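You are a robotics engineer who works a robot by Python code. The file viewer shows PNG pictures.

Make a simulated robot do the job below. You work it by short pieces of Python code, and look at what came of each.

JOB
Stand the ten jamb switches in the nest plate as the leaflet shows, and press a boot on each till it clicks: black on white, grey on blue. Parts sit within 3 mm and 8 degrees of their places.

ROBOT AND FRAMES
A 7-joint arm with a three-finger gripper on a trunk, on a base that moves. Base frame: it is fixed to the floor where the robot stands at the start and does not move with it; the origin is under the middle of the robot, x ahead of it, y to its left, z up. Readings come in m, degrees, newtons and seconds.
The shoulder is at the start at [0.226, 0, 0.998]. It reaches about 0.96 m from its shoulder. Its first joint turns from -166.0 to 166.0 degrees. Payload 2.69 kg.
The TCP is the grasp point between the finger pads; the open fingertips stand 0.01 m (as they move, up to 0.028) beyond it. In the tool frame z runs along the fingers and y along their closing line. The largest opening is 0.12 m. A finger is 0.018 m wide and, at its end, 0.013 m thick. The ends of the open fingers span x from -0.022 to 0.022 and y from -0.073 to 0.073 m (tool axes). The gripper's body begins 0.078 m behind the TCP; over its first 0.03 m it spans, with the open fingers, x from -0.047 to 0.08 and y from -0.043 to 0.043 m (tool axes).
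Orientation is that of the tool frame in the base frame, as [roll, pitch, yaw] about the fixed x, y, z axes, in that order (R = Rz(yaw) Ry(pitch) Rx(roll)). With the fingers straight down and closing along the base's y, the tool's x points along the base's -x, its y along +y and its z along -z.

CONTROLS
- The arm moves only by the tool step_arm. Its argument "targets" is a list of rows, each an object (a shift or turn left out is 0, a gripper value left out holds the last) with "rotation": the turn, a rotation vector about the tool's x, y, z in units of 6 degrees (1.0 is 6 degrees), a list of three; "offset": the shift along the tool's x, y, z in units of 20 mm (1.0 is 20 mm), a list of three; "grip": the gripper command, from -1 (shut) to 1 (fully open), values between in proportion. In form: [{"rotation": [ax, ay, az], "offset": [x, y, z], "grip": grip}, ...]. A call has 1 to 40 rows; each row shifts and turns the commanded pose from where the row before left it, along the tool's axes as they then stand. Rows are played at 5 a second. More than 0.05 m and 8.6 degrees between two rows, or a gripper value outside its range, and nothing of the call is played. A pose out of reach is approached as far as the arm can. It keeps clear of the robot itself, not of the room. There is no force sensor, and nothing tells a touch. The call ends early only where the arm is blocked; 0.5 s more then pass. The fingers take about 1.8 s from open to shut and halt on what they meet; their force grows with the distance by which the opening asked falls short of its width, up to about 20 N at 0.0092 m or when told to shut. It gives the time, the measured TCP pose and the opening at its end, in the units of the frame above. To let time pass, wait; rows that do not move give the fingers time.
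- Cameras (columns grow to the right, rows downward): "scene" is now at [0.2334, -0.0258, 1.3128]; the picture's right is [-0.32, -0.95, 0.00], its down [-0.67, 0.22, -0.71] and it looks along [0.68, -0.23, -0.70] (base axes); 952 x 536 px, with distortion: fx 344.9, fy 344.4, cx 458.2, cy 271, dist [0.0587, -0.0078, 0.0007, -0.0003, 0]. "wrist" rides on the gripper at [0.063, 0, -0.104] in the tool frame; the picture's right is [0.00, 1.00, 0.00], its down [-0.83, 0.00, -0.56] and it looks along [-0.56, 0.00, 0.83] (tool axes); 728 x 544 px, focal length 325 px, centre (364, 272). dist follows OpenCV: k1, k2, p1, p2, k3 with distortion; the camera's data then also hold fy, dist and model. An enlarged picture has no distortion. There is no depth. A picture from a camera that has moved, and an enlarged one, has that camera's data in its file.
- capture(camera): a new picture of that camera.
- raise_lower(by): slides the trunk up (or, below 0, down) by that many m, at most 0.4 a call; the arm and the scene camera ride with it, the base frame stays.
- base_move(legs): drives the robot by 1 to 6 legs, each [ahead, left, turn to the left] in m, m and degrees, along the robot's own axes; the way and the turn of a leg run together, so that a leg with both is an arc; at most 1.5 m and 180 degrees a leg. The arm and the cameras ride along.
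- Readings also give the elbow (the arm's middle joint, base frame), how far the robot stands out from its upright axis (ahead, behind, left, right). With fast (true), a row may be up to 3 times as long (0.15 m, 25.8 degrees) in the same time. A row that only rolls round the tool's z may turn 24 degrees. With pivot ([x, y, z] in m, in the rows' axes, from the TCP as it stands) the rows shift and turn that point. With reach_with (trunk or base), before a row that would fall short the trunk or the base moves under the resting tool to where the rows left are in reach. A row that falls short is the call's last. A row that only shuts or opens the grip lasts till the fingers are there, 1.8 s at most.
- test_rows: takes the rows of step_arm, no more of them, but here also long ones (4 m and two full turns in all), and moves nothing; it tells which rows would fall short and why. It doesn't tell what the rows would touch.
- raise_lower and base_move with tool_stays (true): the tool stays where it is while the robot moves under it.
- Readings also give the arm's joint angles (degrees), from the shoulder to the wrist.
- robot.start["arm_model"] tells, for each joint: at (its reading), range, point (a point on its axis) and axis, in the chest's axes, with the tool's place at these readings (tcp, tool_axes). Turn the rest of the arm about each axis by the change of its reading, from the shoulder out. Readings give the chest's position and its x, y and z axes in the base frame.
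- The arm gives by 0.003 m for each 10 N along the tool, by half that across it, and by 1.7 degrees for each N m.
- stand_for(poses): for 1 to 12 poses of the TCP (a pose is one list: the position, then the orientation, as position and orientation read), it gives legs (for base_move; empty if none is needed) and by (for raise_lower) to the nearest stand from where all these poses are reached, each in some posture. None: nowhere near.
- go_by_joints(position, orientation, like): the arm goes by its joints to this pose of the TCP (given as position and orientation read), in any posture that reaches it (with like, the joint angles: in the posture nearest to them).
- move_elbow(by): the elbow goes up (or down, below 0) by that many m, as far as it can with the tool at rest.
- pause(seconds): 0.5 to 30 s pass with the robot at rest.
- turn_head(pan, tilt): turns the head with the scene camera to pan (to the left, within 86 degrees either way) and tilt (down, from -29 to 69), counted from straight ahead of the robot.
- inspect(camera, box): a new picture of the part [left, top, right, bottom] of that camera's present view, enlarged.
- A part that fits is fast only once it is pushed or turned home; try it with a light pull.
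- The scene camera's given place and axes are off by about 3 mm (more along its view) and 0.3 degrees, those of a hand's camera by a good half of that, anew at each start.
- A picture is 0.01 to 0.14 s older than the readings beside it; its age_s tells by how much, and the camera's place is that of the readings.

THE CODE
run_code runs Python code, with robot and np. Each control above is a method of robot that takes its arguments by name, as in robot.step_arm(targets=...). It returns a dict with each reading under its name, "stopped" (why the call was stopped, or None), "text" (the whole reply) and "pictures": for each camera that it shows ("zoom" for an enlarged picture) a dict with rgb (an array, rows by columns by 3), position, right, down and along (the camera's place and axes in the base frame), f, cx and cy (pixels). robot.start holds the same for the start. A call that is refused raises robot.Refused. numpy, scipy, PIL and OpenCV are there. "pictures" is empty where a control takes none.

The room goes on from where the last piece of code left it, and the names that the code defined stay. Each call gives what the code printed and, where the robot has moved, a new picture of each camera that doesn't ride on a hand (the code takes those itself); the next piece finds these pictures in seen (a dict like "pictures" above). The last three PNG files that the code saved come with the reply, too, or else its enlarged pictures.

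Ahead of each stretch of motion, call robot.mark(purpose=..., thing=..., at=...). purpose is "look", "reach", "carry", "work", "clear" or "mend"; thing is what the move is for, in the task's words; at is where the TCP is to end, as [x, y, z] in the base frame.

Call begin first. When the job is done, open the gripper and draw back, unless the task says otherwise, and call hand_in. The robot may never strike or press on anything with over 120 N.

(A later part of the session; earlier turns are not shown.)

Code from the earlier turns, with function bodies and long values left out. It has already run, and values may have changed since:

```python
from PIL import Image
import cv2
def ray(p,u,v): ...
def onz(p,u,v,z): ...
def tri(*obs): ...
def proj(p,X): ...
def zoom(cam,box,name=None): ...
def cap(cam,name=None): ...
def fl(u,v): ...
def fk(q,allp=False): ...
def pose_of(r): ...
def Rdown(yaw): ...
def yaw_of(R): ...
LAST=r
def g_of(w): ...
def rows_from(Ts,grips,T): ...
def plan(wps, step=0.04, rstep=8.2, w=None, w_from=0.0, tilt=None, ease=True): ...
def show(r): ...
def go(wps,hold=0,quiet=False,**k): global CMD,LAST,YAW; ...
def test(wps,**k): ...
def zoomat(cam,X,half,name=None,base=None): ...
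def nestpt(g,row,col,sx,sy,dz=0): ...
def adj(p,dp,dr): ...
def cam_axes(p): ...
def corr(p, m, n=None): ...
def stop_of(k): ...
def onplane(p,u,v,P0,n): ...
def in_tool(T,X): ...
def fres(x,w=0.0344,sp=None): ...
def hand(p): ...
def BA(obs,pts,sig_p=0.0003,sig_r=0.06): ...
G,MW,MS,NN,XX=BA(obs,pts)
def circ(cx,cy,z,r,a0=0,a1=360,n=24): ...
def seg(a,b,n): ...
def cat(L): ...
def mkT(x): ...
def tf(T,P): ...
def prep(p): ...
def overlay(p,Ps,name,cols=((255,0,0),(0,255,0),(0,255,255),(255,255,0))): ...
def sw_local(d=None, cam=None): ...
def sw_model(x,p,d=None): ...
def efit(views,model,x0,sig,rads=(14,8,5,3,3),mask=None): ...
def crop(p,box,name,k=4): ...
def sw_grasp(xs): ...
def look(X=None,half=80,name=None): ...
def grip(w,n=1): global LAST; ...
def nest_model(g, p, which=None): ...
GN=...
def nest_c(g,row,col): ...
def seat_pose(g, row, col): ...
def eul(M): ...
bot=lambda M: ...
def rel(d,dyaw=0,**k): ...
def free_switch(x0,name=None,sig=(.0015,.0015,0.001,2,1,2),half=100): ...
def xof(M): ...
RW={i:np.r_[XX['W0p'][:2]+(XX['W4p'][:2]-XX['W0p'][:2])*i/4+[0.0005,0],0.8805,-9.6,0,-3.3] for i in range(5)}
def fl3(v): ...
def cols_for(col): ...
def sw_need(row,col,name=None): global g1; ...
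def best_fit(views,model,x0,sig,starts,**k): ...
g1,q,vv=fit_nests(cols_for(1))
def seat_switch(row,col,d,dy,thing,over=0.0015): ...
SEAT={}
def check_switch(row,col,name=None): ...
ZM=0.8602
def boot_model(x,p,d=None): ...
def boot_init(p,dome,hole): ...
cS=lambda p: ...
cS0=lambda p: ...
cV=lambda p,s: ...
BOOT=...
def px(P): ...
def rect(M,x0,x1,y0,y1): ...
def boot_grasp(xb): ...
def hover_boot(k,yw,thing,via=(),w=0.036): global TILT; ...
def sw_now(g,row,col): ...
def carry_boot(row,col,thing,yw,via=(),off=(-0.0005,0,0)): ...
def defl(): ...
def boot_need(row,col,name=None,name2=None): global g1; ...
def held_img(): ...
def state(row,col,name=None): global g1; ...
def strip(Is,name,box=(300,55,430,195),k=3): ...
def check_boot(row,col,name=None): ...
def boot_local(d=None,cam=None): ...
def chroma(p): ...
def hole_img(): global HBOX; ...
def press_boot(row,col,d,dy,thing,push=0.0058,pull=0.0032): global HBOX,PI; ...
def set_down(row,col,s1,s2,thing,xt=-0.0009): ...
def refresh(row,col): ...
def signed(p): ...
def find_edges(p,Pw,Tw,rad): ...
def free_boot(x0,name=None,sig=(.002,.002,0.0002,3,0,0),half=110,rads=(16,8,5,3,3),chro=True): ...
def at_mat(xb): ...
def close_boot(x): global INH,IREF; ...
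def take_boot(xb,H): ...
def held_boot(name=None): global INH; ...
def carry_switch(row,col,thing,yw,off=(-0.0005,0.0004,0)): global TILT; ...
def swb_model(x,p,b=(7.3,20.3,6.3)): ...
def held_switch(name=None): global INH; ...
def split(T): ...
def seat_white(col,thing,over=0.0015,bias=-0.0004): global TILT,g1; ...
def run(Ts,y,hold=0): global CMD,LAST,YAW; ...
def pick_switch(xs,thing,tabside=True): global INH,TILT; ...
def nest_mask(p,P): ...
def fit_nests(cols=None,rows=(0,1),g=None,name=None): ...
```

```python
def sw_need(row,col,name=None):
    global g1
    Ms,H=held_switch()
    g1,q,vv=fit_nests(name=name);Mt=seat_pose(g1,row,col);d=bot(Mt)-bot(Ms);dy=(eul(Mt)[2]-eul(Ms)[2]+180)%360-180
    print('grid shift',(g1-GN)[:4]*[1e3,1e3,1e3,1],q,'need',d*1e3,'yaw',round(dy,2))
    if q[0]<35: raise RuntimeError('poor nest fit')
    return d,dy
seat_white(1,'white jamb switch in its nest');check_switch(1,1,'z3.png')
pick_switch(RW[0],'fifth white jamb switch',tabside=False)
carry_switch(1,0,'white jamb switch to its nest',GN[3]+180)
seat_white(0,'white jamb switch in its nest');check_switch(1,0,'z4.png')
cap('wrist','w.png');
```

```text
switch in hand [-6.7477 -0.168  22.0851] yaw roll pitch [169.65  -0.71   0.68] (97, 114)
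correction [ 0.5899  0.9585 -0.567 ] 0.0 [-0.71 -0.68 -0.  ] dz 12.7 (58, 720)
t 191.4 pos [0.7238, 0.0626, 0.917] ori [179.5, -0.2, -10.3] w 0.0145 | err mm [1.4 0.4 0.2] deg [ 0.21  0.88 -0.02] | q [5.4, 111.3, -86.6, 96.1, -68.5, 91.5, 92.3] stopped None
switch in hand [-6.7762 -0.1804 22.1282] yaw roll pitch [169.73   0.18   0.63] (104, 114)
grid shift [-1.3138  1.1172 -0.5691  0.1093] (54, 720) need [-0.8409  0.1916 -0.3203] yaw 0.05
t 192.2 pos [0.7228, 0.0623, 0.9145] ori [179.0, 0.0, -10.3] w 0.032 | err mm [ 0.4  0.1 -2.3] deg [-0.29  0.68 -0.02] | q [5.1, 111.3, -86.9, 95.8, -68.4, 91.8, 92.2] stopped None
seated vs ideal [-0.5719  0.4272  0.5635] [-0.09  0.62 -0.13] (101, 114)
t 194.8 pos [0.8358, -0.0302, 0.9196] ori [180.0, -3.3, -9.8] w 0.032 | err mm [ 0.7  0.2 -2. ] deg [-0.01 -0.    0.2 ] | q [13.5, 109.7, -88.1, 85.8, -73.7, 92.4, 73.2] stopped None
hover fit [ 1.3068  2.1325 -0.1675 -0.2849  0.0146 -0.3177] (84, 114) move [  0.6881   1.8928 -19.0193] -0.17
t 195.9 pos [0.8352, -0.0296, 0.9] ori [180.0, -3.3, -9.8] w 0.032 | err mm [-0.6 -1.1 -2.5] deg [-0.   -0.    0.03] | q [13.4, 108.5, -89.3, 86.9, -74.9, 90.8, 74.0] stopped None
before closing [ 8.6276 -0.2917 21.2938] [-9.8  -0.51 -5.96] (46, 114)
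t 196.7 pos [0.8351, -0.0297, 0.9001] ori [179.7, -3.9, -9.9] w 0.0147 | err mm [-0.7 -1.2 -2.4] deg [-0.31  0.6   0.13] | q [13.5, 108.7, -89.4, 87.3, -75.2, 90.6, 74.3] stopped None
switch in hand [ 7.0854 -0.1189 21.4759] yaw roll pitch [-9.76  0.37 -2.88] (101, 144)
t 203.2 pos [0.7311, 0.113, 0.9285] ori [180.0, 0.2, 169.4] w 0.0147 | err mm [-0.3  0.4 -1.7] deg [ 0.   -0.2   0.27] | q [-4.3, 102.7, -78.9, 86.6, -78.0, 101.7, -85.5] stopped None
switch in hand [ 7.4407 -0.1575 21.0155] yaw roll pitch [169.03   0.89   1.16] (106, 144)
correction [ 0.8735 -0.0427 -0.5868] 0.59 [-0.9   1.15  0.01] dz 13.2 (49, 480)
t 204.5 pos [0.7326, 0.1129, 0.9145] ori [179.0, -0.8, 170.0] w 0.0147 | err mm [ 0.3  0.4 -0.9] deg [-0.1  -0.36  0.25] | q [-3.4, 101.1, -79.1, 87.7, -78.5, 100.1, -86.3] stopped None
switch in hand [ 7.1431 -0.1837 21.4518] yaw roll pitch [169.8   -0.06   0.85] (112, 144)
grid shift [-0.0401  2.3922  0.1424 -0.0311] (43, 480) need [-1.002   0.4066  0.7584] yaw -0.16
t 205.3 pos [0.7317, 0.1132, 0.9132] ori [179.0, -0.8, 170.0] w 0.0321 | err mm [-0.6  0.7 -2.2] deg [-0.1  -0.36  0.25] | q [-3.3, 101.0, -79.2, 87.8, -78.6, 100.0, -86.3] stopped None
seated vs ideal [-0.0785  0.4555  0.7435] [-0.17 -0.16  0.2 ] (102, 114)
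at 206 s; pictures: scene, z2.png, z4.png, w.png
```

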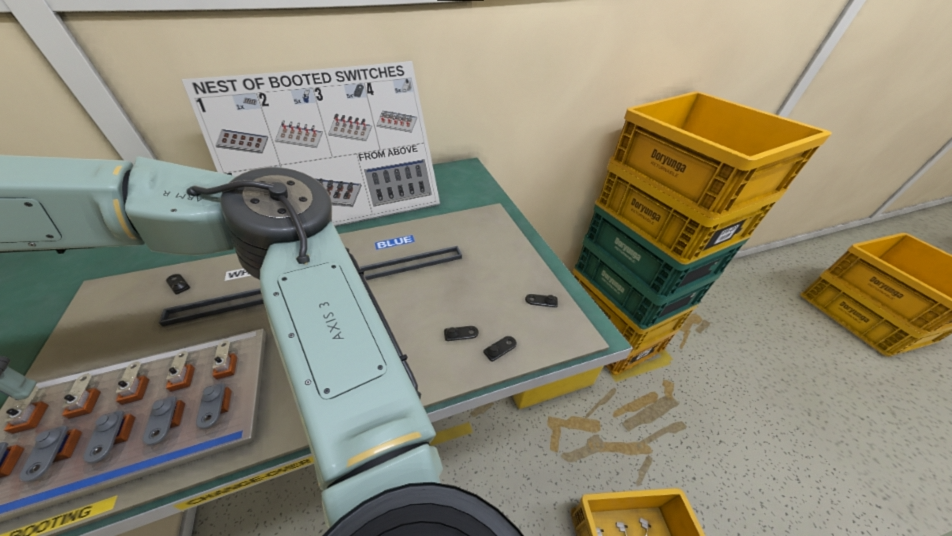

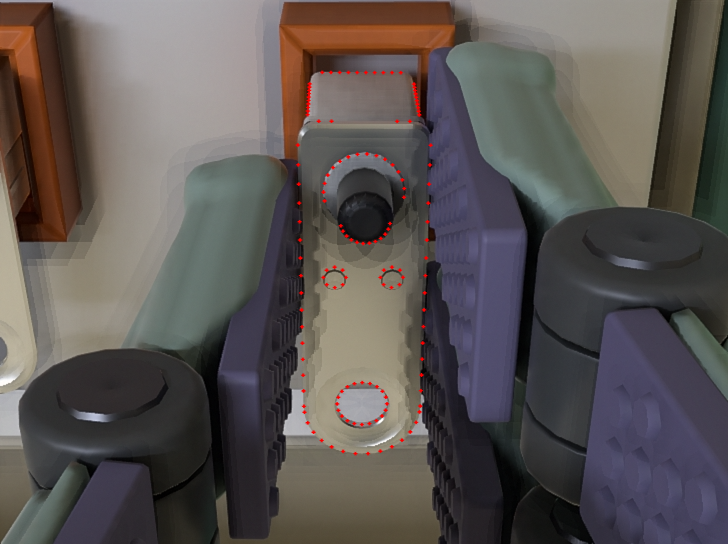

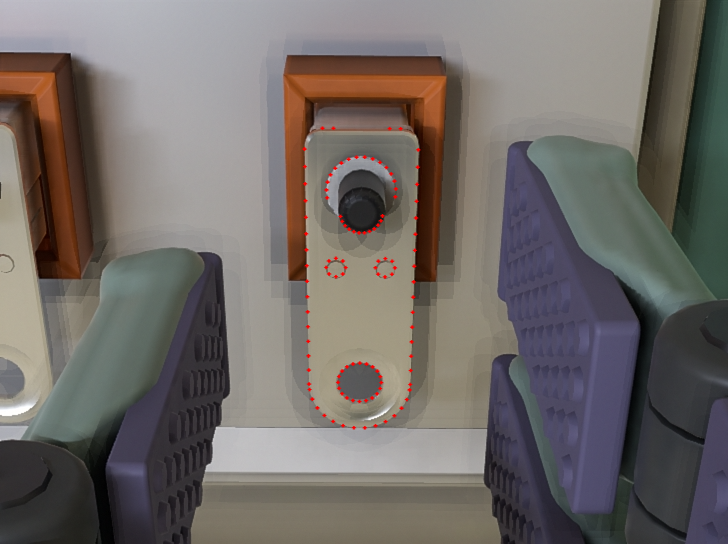

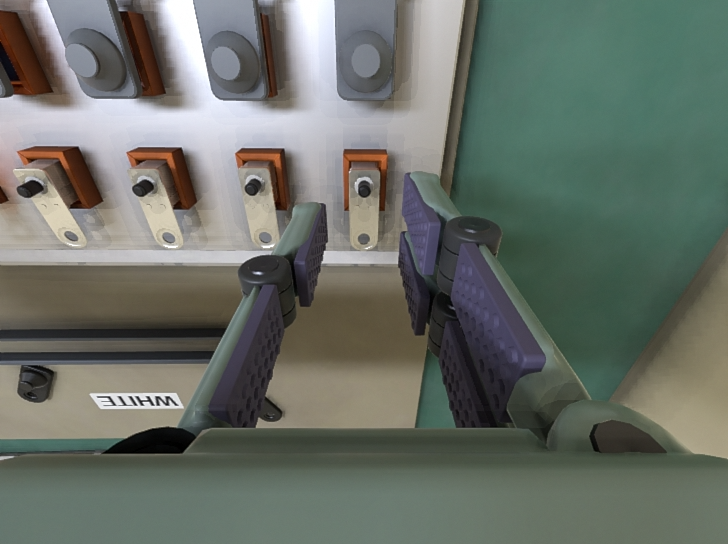

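```python
def fit_nests(cols=None,rows=(0,1),g=None,name=None):
    g=GN if g is None else g
    b=corr(cap('wrist'),MW);views=[]
    vs_=[proj(b,nest_c(g,r_,2)-[0,0,0.004])[0,1] for r_ in (0,1)]
    vc=float(np.clip(np.mean(vs_) if abs(vs_[0]-vs_[1])<110 else vs_[1]-20*np.sign(vs_[1]-vs_[0]),95,330))
    uv=proj(b,np.array([nest_c(g,r_,c_) for r_ in (0,1) for c_ in range(5)]))
    for u in (122,364,606):
        if (abs(uv[:,0]-u)<150).any(): views.append(corr(zoom('wrist',[u-121,vc-90,u+121,vc+90]),MW))
    R=[]
    for s in ((0,0.8),(0,2.3),(0,-0.8),(1.5,0.8),(-1.5,0.8)):
        R.append(efit(views,nest_model,g+np.r_[s[0]*1e-3,s[1]*1e-3,0.0004,np.zeros(6)],[.002,.002,.002,.5,0,0,0,0,0],rads=(14,7,4,3),mask=nest_mask))
        if R[-1][1][0]>=65: break
    gg,q=max(R,key=lambda r:r[1][0])
    if name:
        ims=[]
        for v in views:
            P=nest_model(gg,v)[0];ims.append(overlay(v,[P[nest_mask(v,P)]],None,cols=((0,255,0),)))
        Image.fromarray(np.hstack(ims)).resize((600*len(ims),448)).save(name)
    return gg,q,views
for k in (0,1,2,3): refresh(1,k)
SEAT[1,0]=mkT([-0.0004,0.00045,0,0.1,0,0]);SEAT[1,1]=mkT([-0.0002,0.0004,0,-0.1,0,0]);SEAT[1,2]=mkT([-0.0007,0,0,0.1,0,0]);SEAT[1,3]=mkT([-0.0015,0.00035,0,-0.1,0,-3.4]);SEAT[1,4]=mkT([-0.00065,-0.0001,0,0,0,0])
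def boot_need(row,col,name=None,name2=None):
    global g1
    Mb,H,c=held_boot();g1,q,vv=fit_nests(name=name2);S=sw_now(g1,row,col)
    d=S[:3,3]-Mb[:3,3];dy=(eul(S)[2]-eul(Mb)[2]+180)%360-180
    if name: overlay(c,[boot_model(xof(Mb),c)[0],sw_model(xof(S),c)[0]],name)
    print('grid',(g1-GN)[:4]*[1e3,1e3,1e3,1],q,'need',d*1e3,'yaw',round(dy,2),'defl',defl().round(1))
    if q[0]<35: raise RuntimeError('poor nest fit')
    return d,dy
gp=boot_grasp(BOOT['kl']);print(test([(gp[0],gp[1],0.94,198.4),(*gp,198.4)]))
xb,q,H,c=hover_boot('kl',198.4,'black boot')
```

```text
switch 1 0 now [-0.08    0.4743  0.7502] [-0.06 -0.27  0.22] (102, 114) before [-0.0785  0.4555  0.7435] [-0.17 -0.16  0.2 ]
switch 1 1 now [0.2243 0.2626 0.314 ] [-0.1  -0.01  0.05] (93, 114) before [-0.5719  0.4272  0.5635] [-0.09  0.62 -0.13]
switch 1 2 now [-0.6532 -0.5374  0.1488] [-0.47 -1.29 -0.35] (84, 114) before [-0.4059 -0.0002  0.6742] [-0.16 -1.34  0.17]
switch 1 3 now [-1.0432 -0.4171  0.4088] [-0.16 -4.68 -0.52] (76, 114) before [-1.9211  0.4066  0.7171] [-0.17 -2.29 -0.22]
every row is in reach
t 208.5 pos [0.9201, -0.0233, 0.9039] ori [-179.9, 0.3, -161.9] w 0.0356 | err mm [0.1 0.9 0.2] deg [ 0.1 -0.3  0.3] | q [1.4, 100.8, -84.2, 58.7, -83.9, 100.3, -149.2] stopped None
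boot [-0.9444  0.6657 -0.3142  0.6364  0.      0.    ] (57, 104) hand-cmd [ 1.1912 -0.3818 -0.5577]
at 208 s; pictures: scene, z1.png
```

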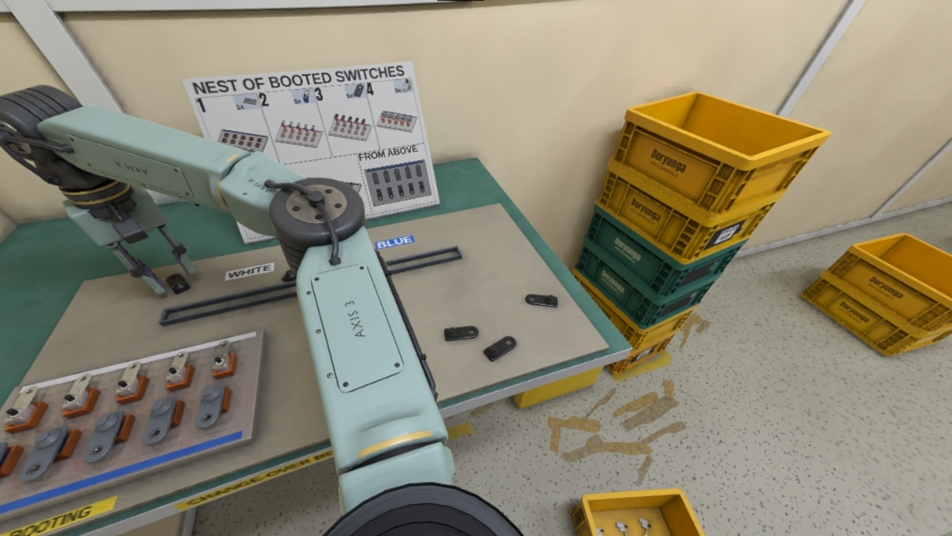

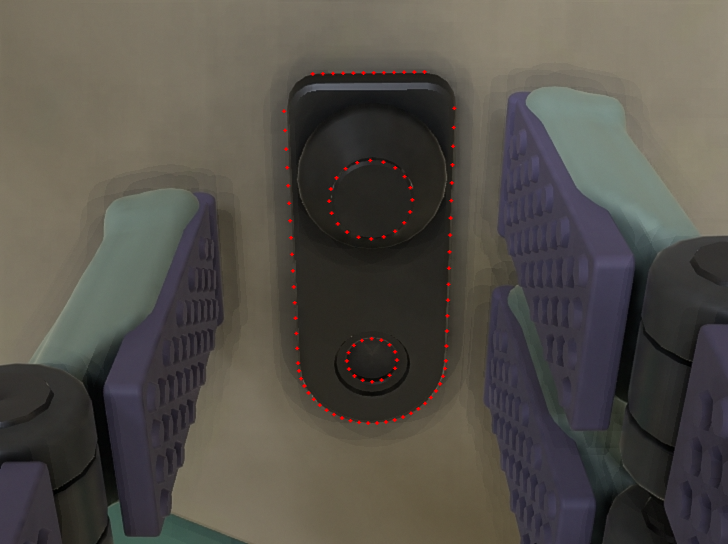

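```python
def free_boot(x0,name=None,sig=(.002,.002,0.0002,3,0,0),half=110,rads=(16,8,5,3,3),chro=True):
    c,H=look(X=tf(mkT(x0),np.array([[-0.014,0,0.004]]))[0],half=half)
    x,q=efit([signed(c) if chro else c],boot_model,x0,sig,rads=rads)
    if name: overlay(c,[boot_model(x,c)[0]],name)
    return x,q,H,c
xb,q,H,c=free_boot(xb);print(xb,q)
take_boot(xb,H)
carry_boot(1,0,'black boot onto white jamb switch',GN[3]+180,off=(-0.0005,0.0008,0.0005))
d,dy=boot_need(1,0,'z2.png','z4.png')
```

```text
[   0.9144   -0.0249    0.8596 -161.7327    0.        0.    ] (61, 104)
t 209.5 pos [0.9183, -0.0231, 0.8882] ori [-179.8, 0.3, -161.6] w 0.0356 | err mm [ 0.4 -0.2  1. ] deg [ 0.2  -0.3   0.33] | q [2.1, 99.6, -84.7, 60.7, -84.4, 99.0, -148.6] stopped None
before closing [ 4.9711 -0.175  27.7743] (60, 104) defl [0.3 0.1 0.7]
t 210.3 pos [0.9181, -0.0226, 0.8879] ori [180.0, 0.3, -161.5] w 0.0234 | err mm [0.2 0.3 0.7] deg [ 0.   -0.3   0.23] | q [2.2, 99.5, -84.7, 60.7, -84.3, 98.9, -148.6] stopped None
held [ 4.5686 -0.2423 27.7771] [-179.78    0.28    0.37] (65, 104)
t 212.9 pos [0.7289, 0.1132, 0.9337] ori [-179.7, 0.5, 169.6] w 0.0234 | err mm [-0.4  0.1 -1.8] deg [ 0.3  -0.5   0.07] | q [-3.9, 106.3, -81.7, 86.7, -74.5, 99.2, -86.2] stopped None
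boot in hand [ 4.5039 -0.2258 27.8493] [-179.78    0.28    0.13] (94, 104)
grid [ 2.0719  1.1672 -0.3206  0.0939] (58, 480) need [ -0.3382   0.7857 -12.0212] yaw 0.26 defl [-0.  -0.4 -1.4]
at 213 s; pictures: scene, z1.png, z4.png, z2.png
```

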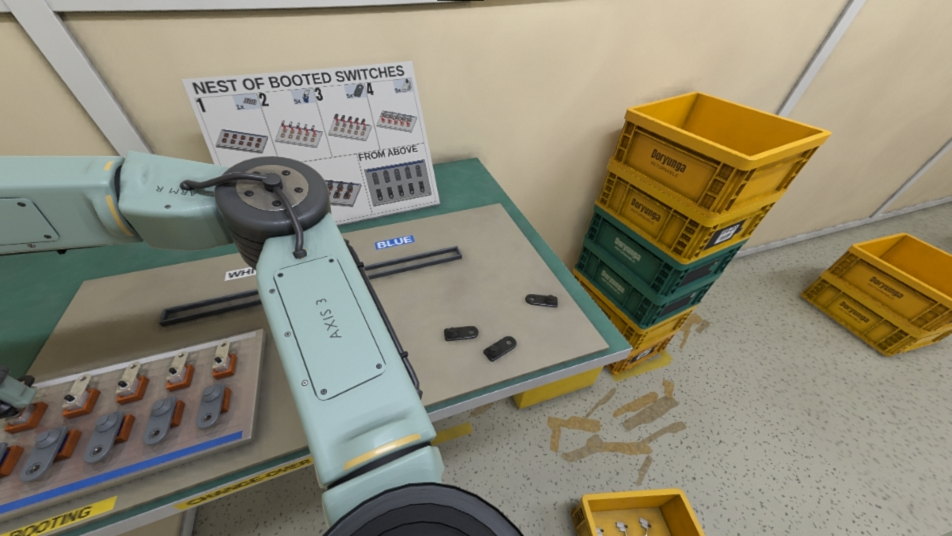

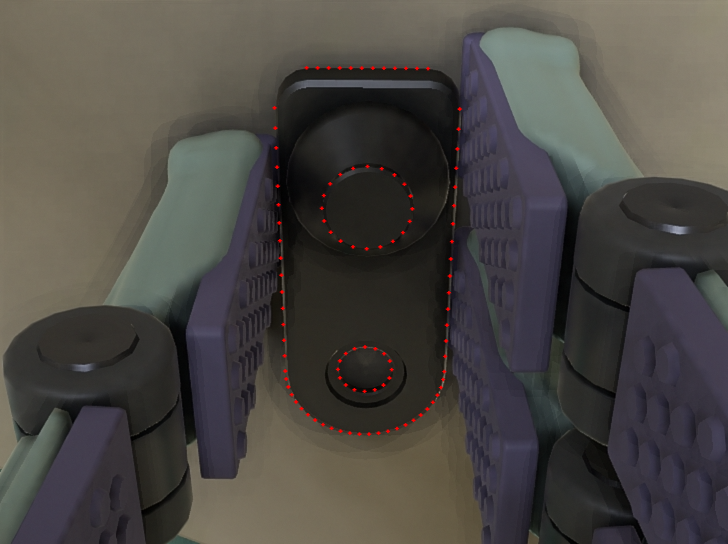

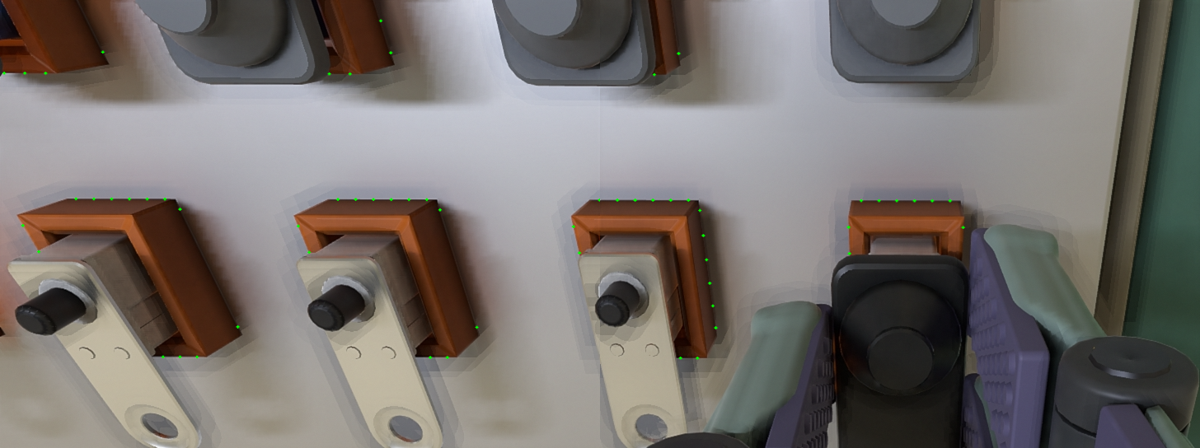

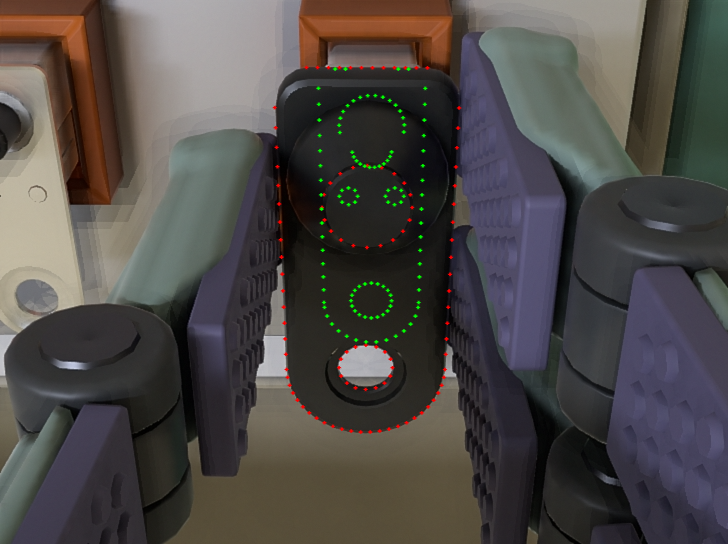

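```python
s1,s2=press_boot(1,0,d,dy,'black boot on white jamb switch')
```

```text
t 214.9 pos [0.7279, 0.1145, 0.9199] ori [-179.9, 0.5, 169.6] w 0.0234 | err mm [-1.   0.6  4.2] deg [ 0.1  -0.5   0.33] | q [-3.7, 105.1, -82.6, 87.7, -75.6, 97.9, -85.8] stopped None
switch origin in hand [ 4.59 -0.47 25.22] pitch/roll of hand [-179.92    0.59] (52, 480) defl [ 0.5 -0.5  3.6] w 0.0234
switch origin in hand [ 4.67 -0.29 28.27] pitch/roll of hand [-179.76    0.44] (54, 480) defl [ 0.4 -0.5 -1.7] w 0.0234
pressed: boot bottom below plate top 2.63  pull rose 3.05
at 216 s; pictures: scene, z1.png, z2.png
```

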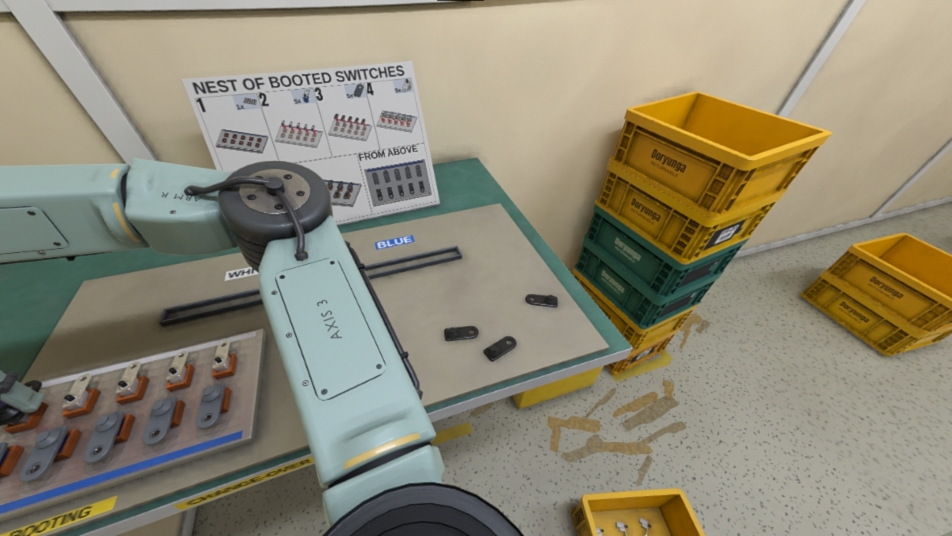

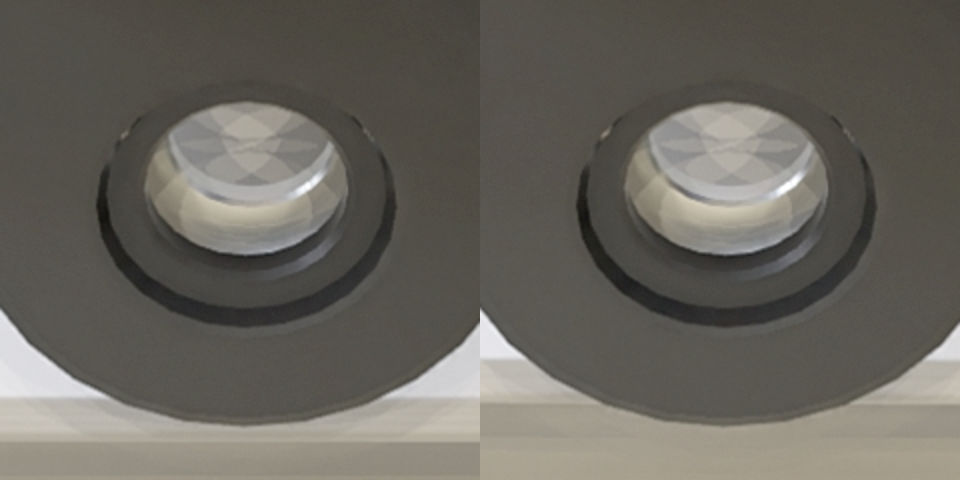

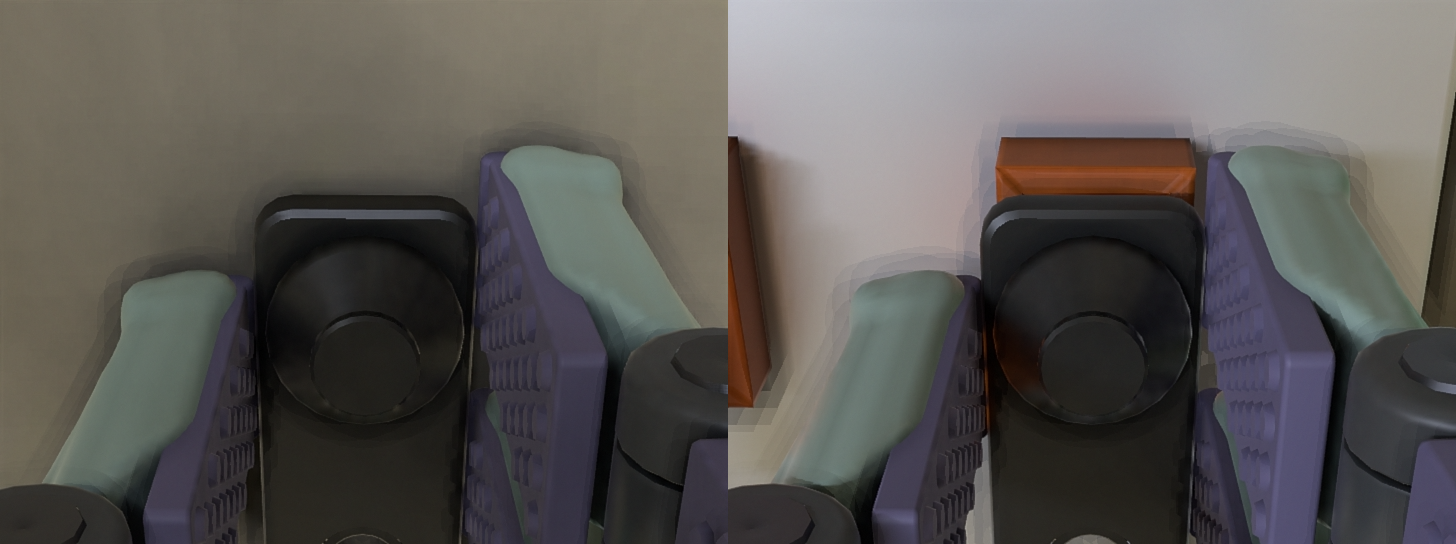

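```python
set_down(1,0,s1,s2,'booted white switch')
c=check_boot(1,0,'z3.png');refresh(1,1)
GX=-0.008
xb,q,H,c=hover_boot('km',135.5,'black boot',w=0.031)
M=mkT([*boot_grasp(xb)[:2],ZM+0.009,xb[3],0,0])
P=cat([seg((-0.009,0.0155,0),(0.009,0.0155,0),8),seg((-0.009,0.0295,0),(0.009,0.0295,0),8),seg((0.009,0.0155,0),(0.009,0.0295,0),8)])[0]
b=corr(zoom('wrist',[200,60,500,284]),MW);overlay(b,[tf(M,P),tf(M,P-[0,0,0.009])],'z2.png');
```

```text
boot vs ideal before set-down [-0.5678  0.3793  0.4202]
t 217.7 pos [0.7304, 0.115, 0.9183] ori [-179.9, 0.5, 169.8] w 0.0356 | err mm [ 1.1  0.8 -2.1] deg [ 0.1  -0.5   0.13] | q [-3.8, 105.1, -82.7, 87.7, -75.6, 97.9, -85.8] stopped None
boot vs ideal plate [-1.088  -0.1384 -2.9839] [-0.09 -0.61 -0.35] (92, 104)
switch 1 1 now [0.2674 0.1189 0.3741] [-0.07  0.37  0.24] (86, 114) before [-0.2  0.4  0. ] [ 0.   0.  -0.1]
t 221.2 pos [0.8572, -0.2021, 0.9025] ori [179.7, 0.2, 135.6] w 0.0305 | err mm [-1.6 -0.6 -1.2] deg [-0.3 -0.2 -0.1] | q [32.3, 102.0, -81.9, 88.0, -78.4, 98.1, -87.7] stopped None
boot [ 0.8351  0.1886 -0.0783  0.2457  0.      0.    ] (72, 104) hand-cmd [-0.6761 -1.4165 -0.6213]
at 221 s; pictures: scene, z3.png, z1.png, z2.png
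```

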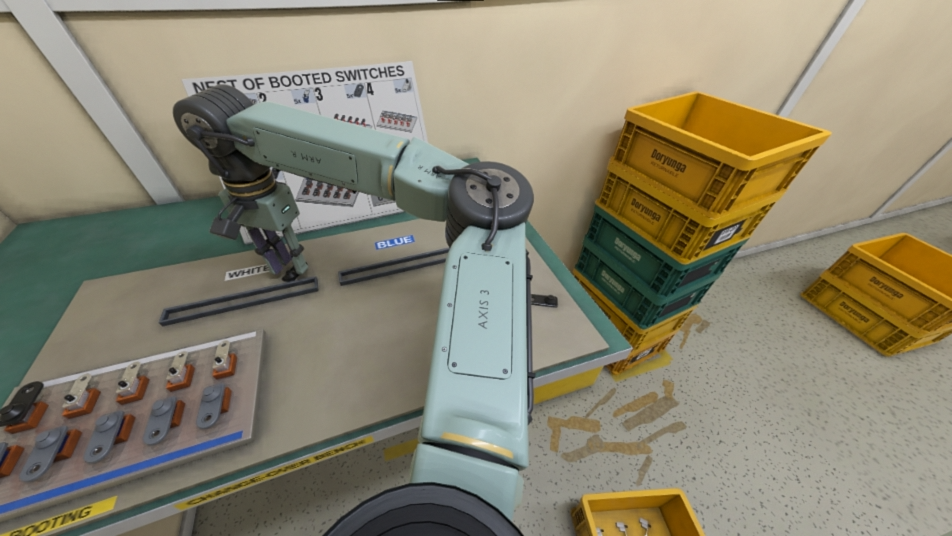

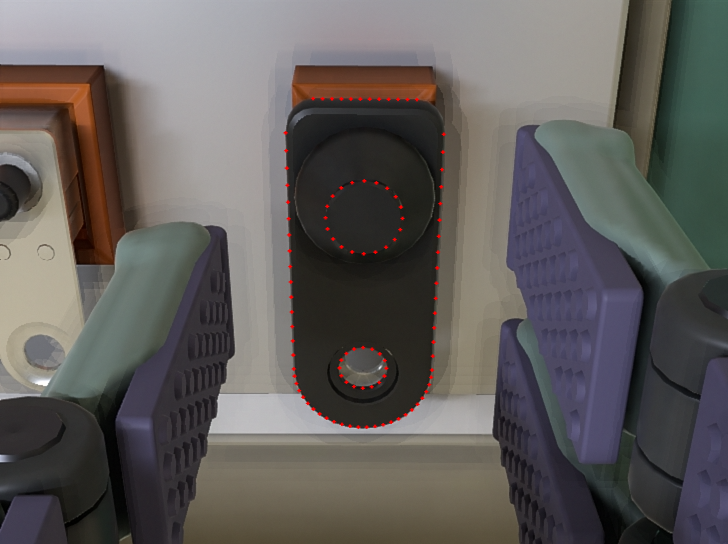

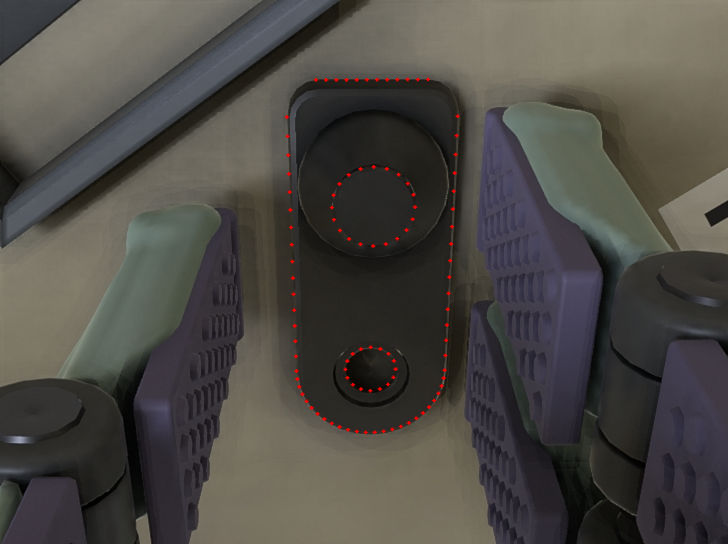

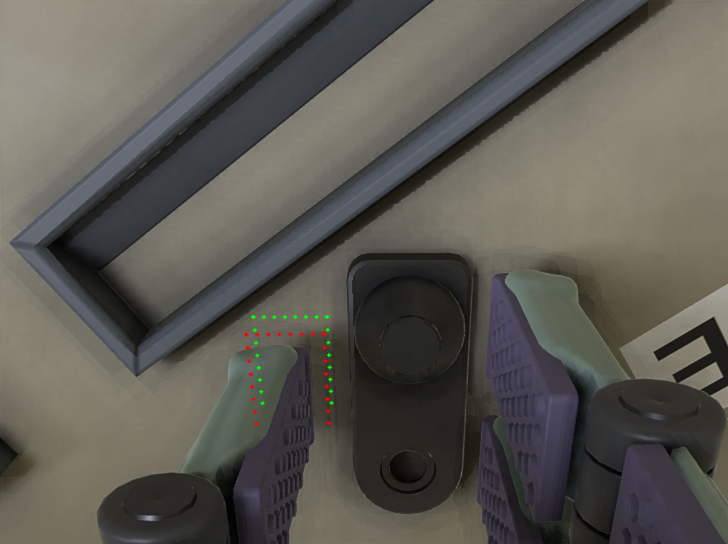

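```python
take_boot(xb,H)
carry_boot(1,1,'black boot onto white jamb switch',GN[3]+180,off=(-0.0005,0.0008,0.0005))
d,dy=boot_need(1,1,'z2.png')
```

```text
t 222.3 pos [0.8589, -0.1992, 0.8876] ori [179.6, 0.3, 135.7] w 0.0305 | err mm [-1.4  0.7  0.4] deg [-0.4 -0.3  0. ] | q [32.0, 100.9, -83.0, 88.3, -79.5, 96.9, -87.6] stopped None
before closing [ 8.908  -1.2754 27.758 ] (50, 104) defl [-0.5 -0.4  0.1]
t 223.1 pos [0.8597, -0.201, 0.8869] ori [179.8, 0.3, 135.6] w 0.0236 | err mm [-0.6 -1.1 -0.3] deg [-0.2 -0.3  0.1] | q [32.1, 100.9, -83.0, 88.4, -79.5, 97.0, -87.6] stopped None
held [ 9.2022 -0.326  27.7624] [-179.84    0.23   -0.16] (64, 104)
t 225.9 pos [0.7229, 0.0607, 0.9334] ori [-180.0, 0.5, 169.4] w 0.0236 | err mm [-1.4 -0.5 -2.1] deg [ 0.   -0.5   0.27] | q [4.8, 106.3, -79.5, 95.2, -73.0, 98.5, -85.8] stopped None
boot in hand [ 9.1621 -0.2566 27.8524] [-179.84    0.21   -0.28] (90, 104)
grid [-0.3187  1.0227  0.6991  0.0555] (76, 720) need [  0.9241  -0.2793 -12.1924] yaw -0.19 defl [-1.   1.1 -1.4]
at 226 s; pictures: scene, z1.png, z2.png
```

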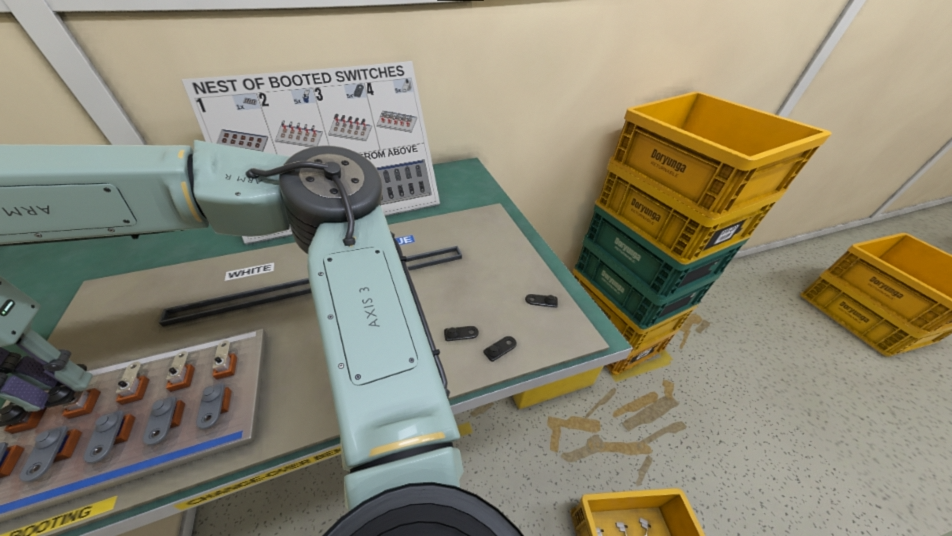

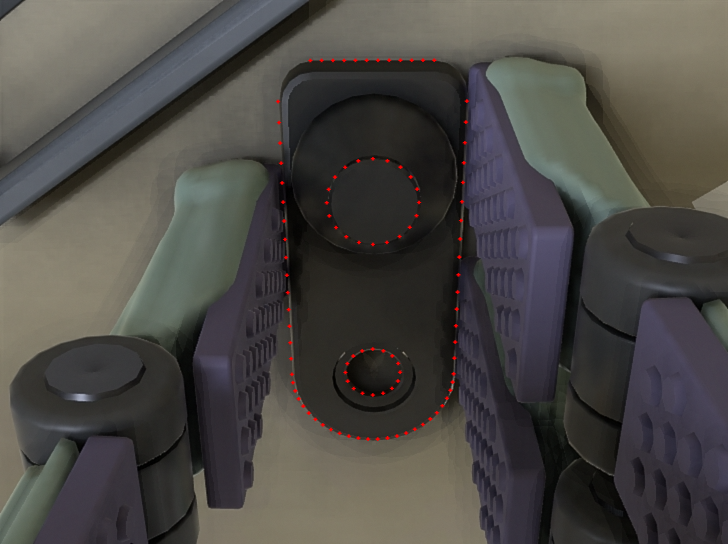

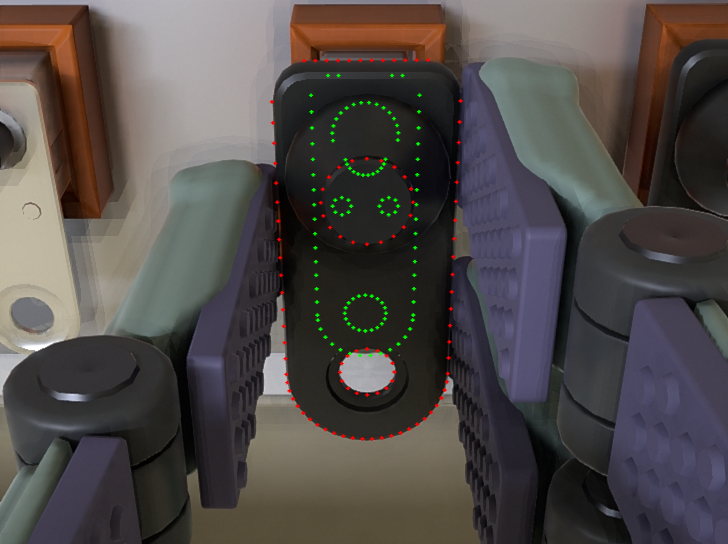

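```python
s1,s2=press_boot(1,1,d,dy,'black boot on white jamb switch')
```

```text
t 227.9 pos [0.7235, 0.0606, 0.9202] ori [179.9, 0.3, 169.4] w 0.0236 | err mm [-1.7 -0.3  4.7] deg [-0.1  -0.3   0.07] | q [5.1, 105.1, -80.6, 96.0, -74.1, 97.3, -85.8] stopped None
switch origin in hand [ 9.64 -0.31 25.32] pitch/roll of hand [179.64   0.24] (64, 720) defl [-0.9  0.4  4.3] w 0.0236
switch origin in hand [ 9.76 -0.06 27.01] pitch/roll of hand [179.97   0.17] (67, 720) defl [-1.   1.4 -2.6] w 0.0236
pressed: boot bottom below plate top 2.53  pull rose 1.69
at 229 s; pictures: scene, z1.png, z2.png
```

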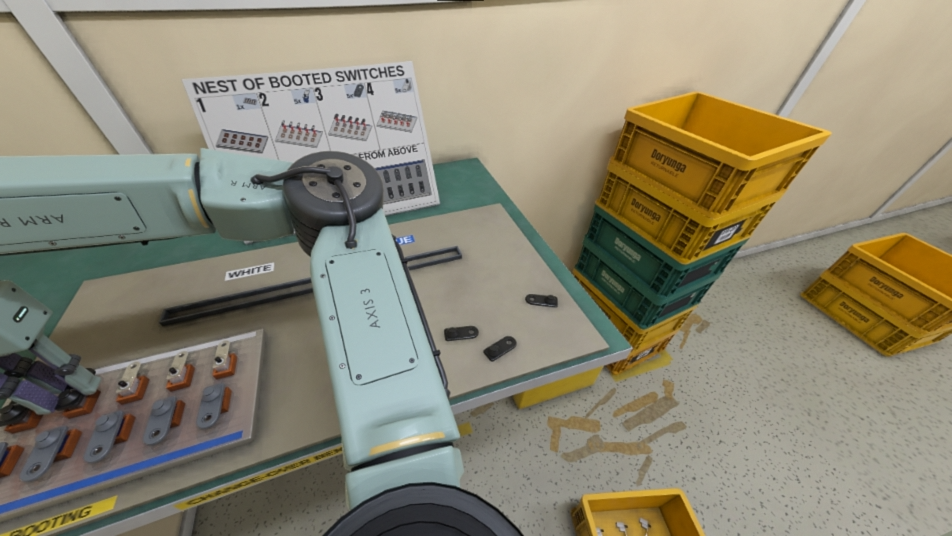

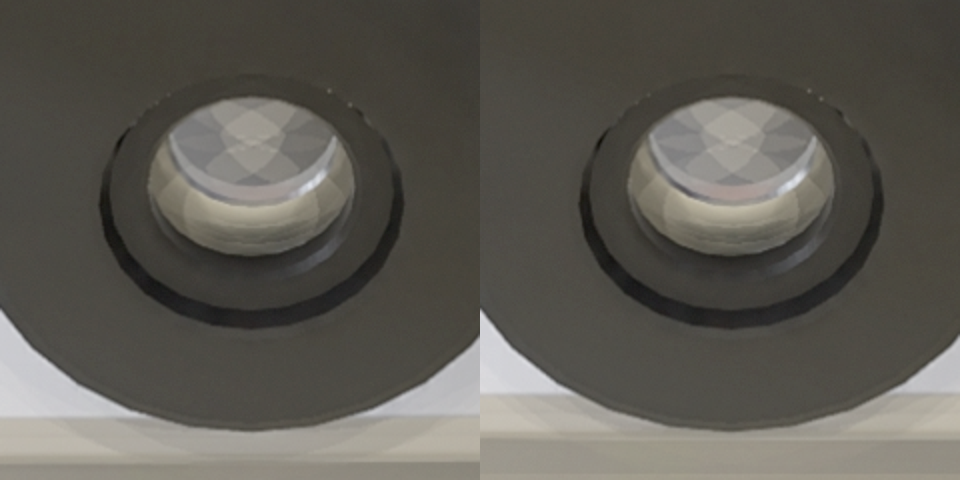

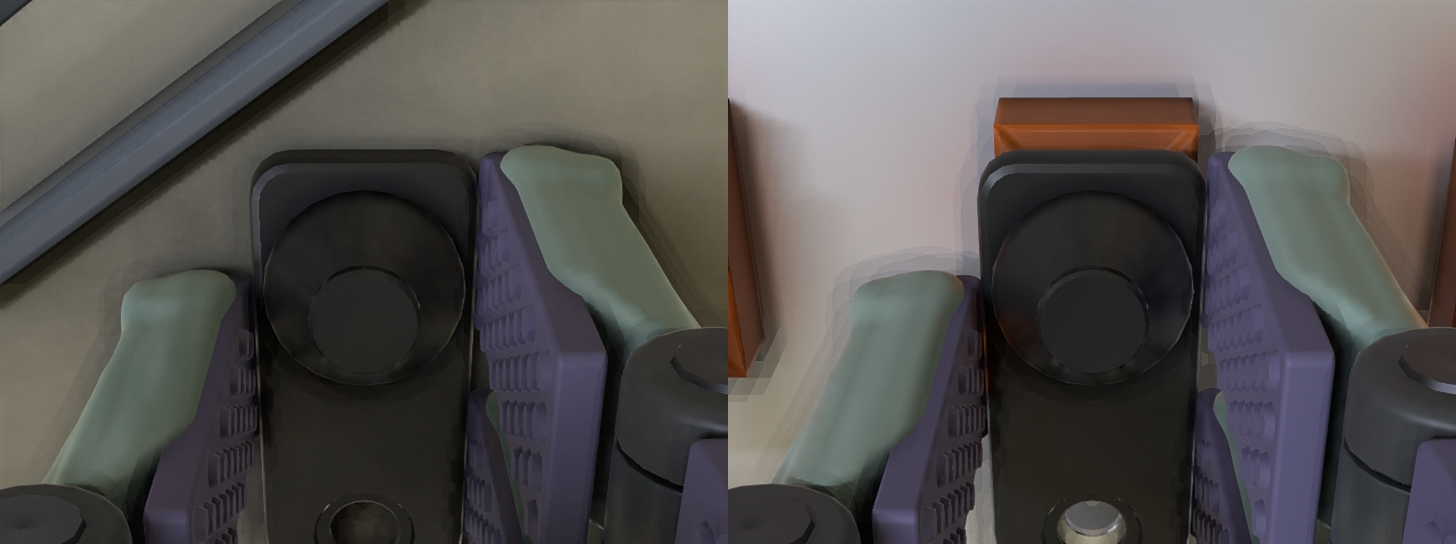

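```python
set_down(1,1,s1,s2,'booted white switch')
c=check_boot(1,1,'z3.png');refresh(1,2)
GX=-0.005
gp=boot_grasp(BOOT['k2']);print(test([(gp[0],gp[1],0.94,70.6),(*gp,70.6)]))
xb,q,H,c=hover_boot('k2',70.6,'black boot');print(LAST['elbow'])
take_boot(xb,H)
carry_boot(1,2,'black boot onto white jamb switch',GN[3]+180,off=(-0.0005,0.0008,0.0005))
d,dy=boot_need(1,2,'z2.png')
```

```text
boot vs ideal before set-down [-0.801   0.5931 -0.8395]
t 230.8 pos [0.7246, 0.0611, 0.9185] ori [-180.0, 0.3, 169.4] w 0.0356 | err mm [-0.8 -0.4 -3.1] deg [ 0.   -0.3   0.07] | q [5.1, 105.2, -80.6, 95.8, -74.0, 97.5, -86.0] stopped None
boot vs ideal plate [-1.0025  0.2449 -2.9175] [ 0.2  -0.58 -0.11] (94, 104)
switch 1 2 now [-0.5339 -0.4087  0.4474] [ 0.04 -1.04  0.38] (86, 114) before [-0.7  0.   0. ] [0.  0.  0.1]
every row is in reach
t 235.3 pos [0.594, -0.4015, 0.9005] ori [179.7, 0.1, 70.6] w 0.0356 | err mm [-2.1  0.8 -3.2] deg [-0.3 -0.1 -0. ] | q [89.4, 101.7, -70.7, 132.1, -68.6, 95.8, -34.3] stopped None
boot [ 0.0307  0.0271 -0.2004 -1.0646  0.      0.    ] (63, 104) hand-cmd [-2.0805 -0.174  -3.2932]
[0.284, -0.5862, 1.0861]
t 236.4 pos [0.5955, -0.4012, 0.8879] ori [179.8, 0.1, 69.7] w 0.0362 | err mm [-2.6  0.8  0.7] deg [-0.2  -0.1  -0.04] | q [89.0, 101.1, -72.9, 132.5, -70.4, 94.8, -33.3] stopped None
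before closing [ 4.6748 -0.4409 27.7965] (67, 104) defl [-2.5  0.2  0.2]
t 237.4 pos [0.5954, -0.4016, 0.8866] ori [179.9, 0.0, 69.6] w 0.0231 | err mm [-2.7  0.4 -0.6] deg [-0.1  -0.    0.06] | q [89.1, 101.1, -72.8, 132.6, -70.3, 94.8, -33.0] stopped None
held [ 4.7863  0.0893 27.8055] [-179.92   -0.06    0.55] (48, 104)
t 241.6 pos [0.7101, 0.013, 0.9331] ori [-179.9, 0.6, 169.5] w 0.0231 | err mm [-1.1  2.1 -2.4] deg [ 0.1  -0.6   0.17] | q [13.5, 107.3, -78.1, 103.5, -70.8, 97.3, -85.9] stopped None
boot in hand [ 4.7812 -0.1776 27.7707] [-179.93   -0.13    0.11] (95, 104)
grid [ 0.9681  1.1213 -0.9024 -0.096 ] (76, 720) need [  0.4354  -0.1539 -11.2551] yaw 0.4 defl [-0.3 -0.2 -2.2]
at 242 s; pictures: scene, z3.png, z1.png, z2.png
```

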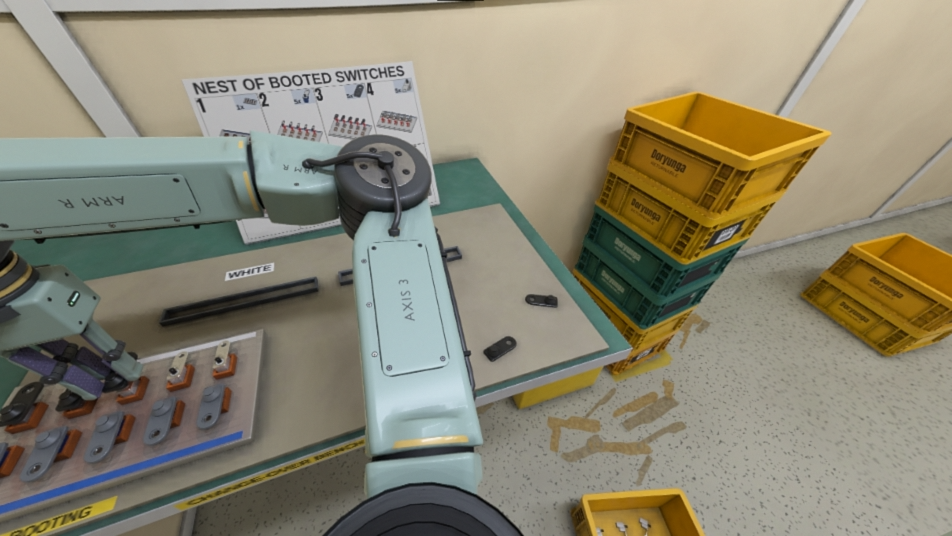

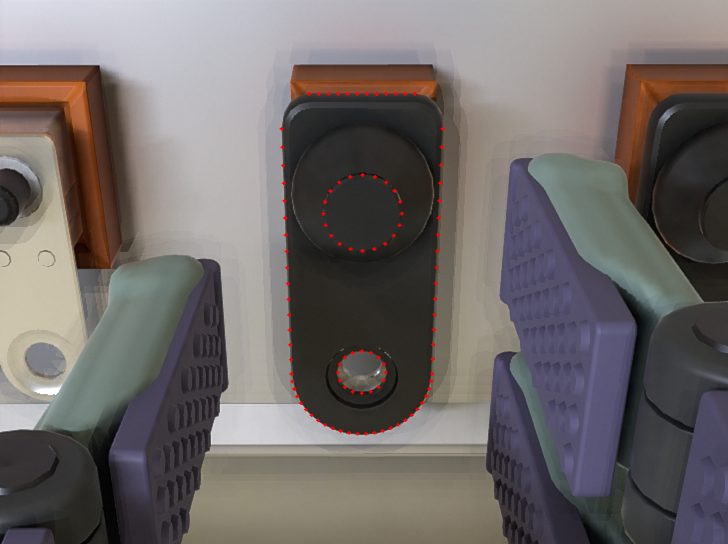

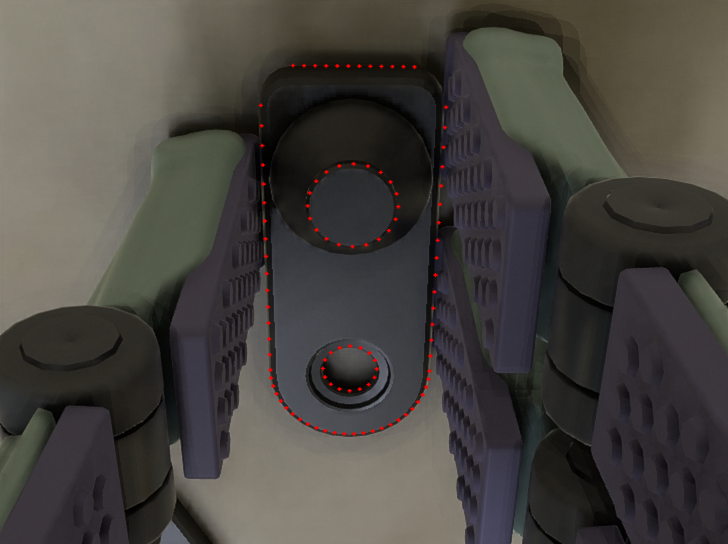

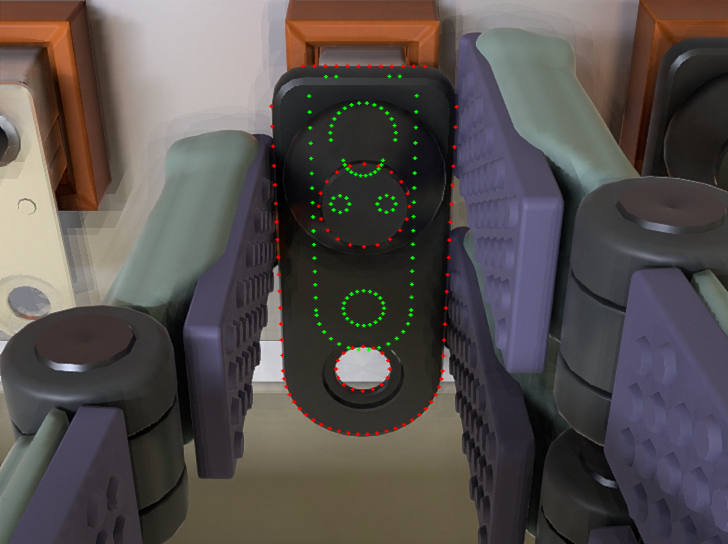

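```python
s1,s2=press_boot(1,2,d,dy,'black boot on white jamb switch',pull=0.0036)
```

```text
t 243.6 pos [0.7106, 0.011, 0.92] ori [179.9, 0.2, 169.8] w 0.0231 | err mm [-1.   0.3  3.5] deg [-0.1  -0.2   0.27] | q [13.8, 106.0, -79.1, 104.4, -71.9, 96.2, -86.3] stopped None
switch origin in hand [ 4.69  0.3  25.03] pitch/roll of hand [179.95   0.1 ] (75, 720) defl [-0.6 -0.7  3.1] w 0.0231
switch origin in hand [ 4.76  0.36 28.68] pitch/roll of hand [-179.97    0.37] (76, 720) defl [-0.8 -0.7 -3. ] w 0.0231
pressed: boot bottom below plate top 2.74  pull rose 3.65
at 245 s; pictures: scene, z1.png, z2.png
```

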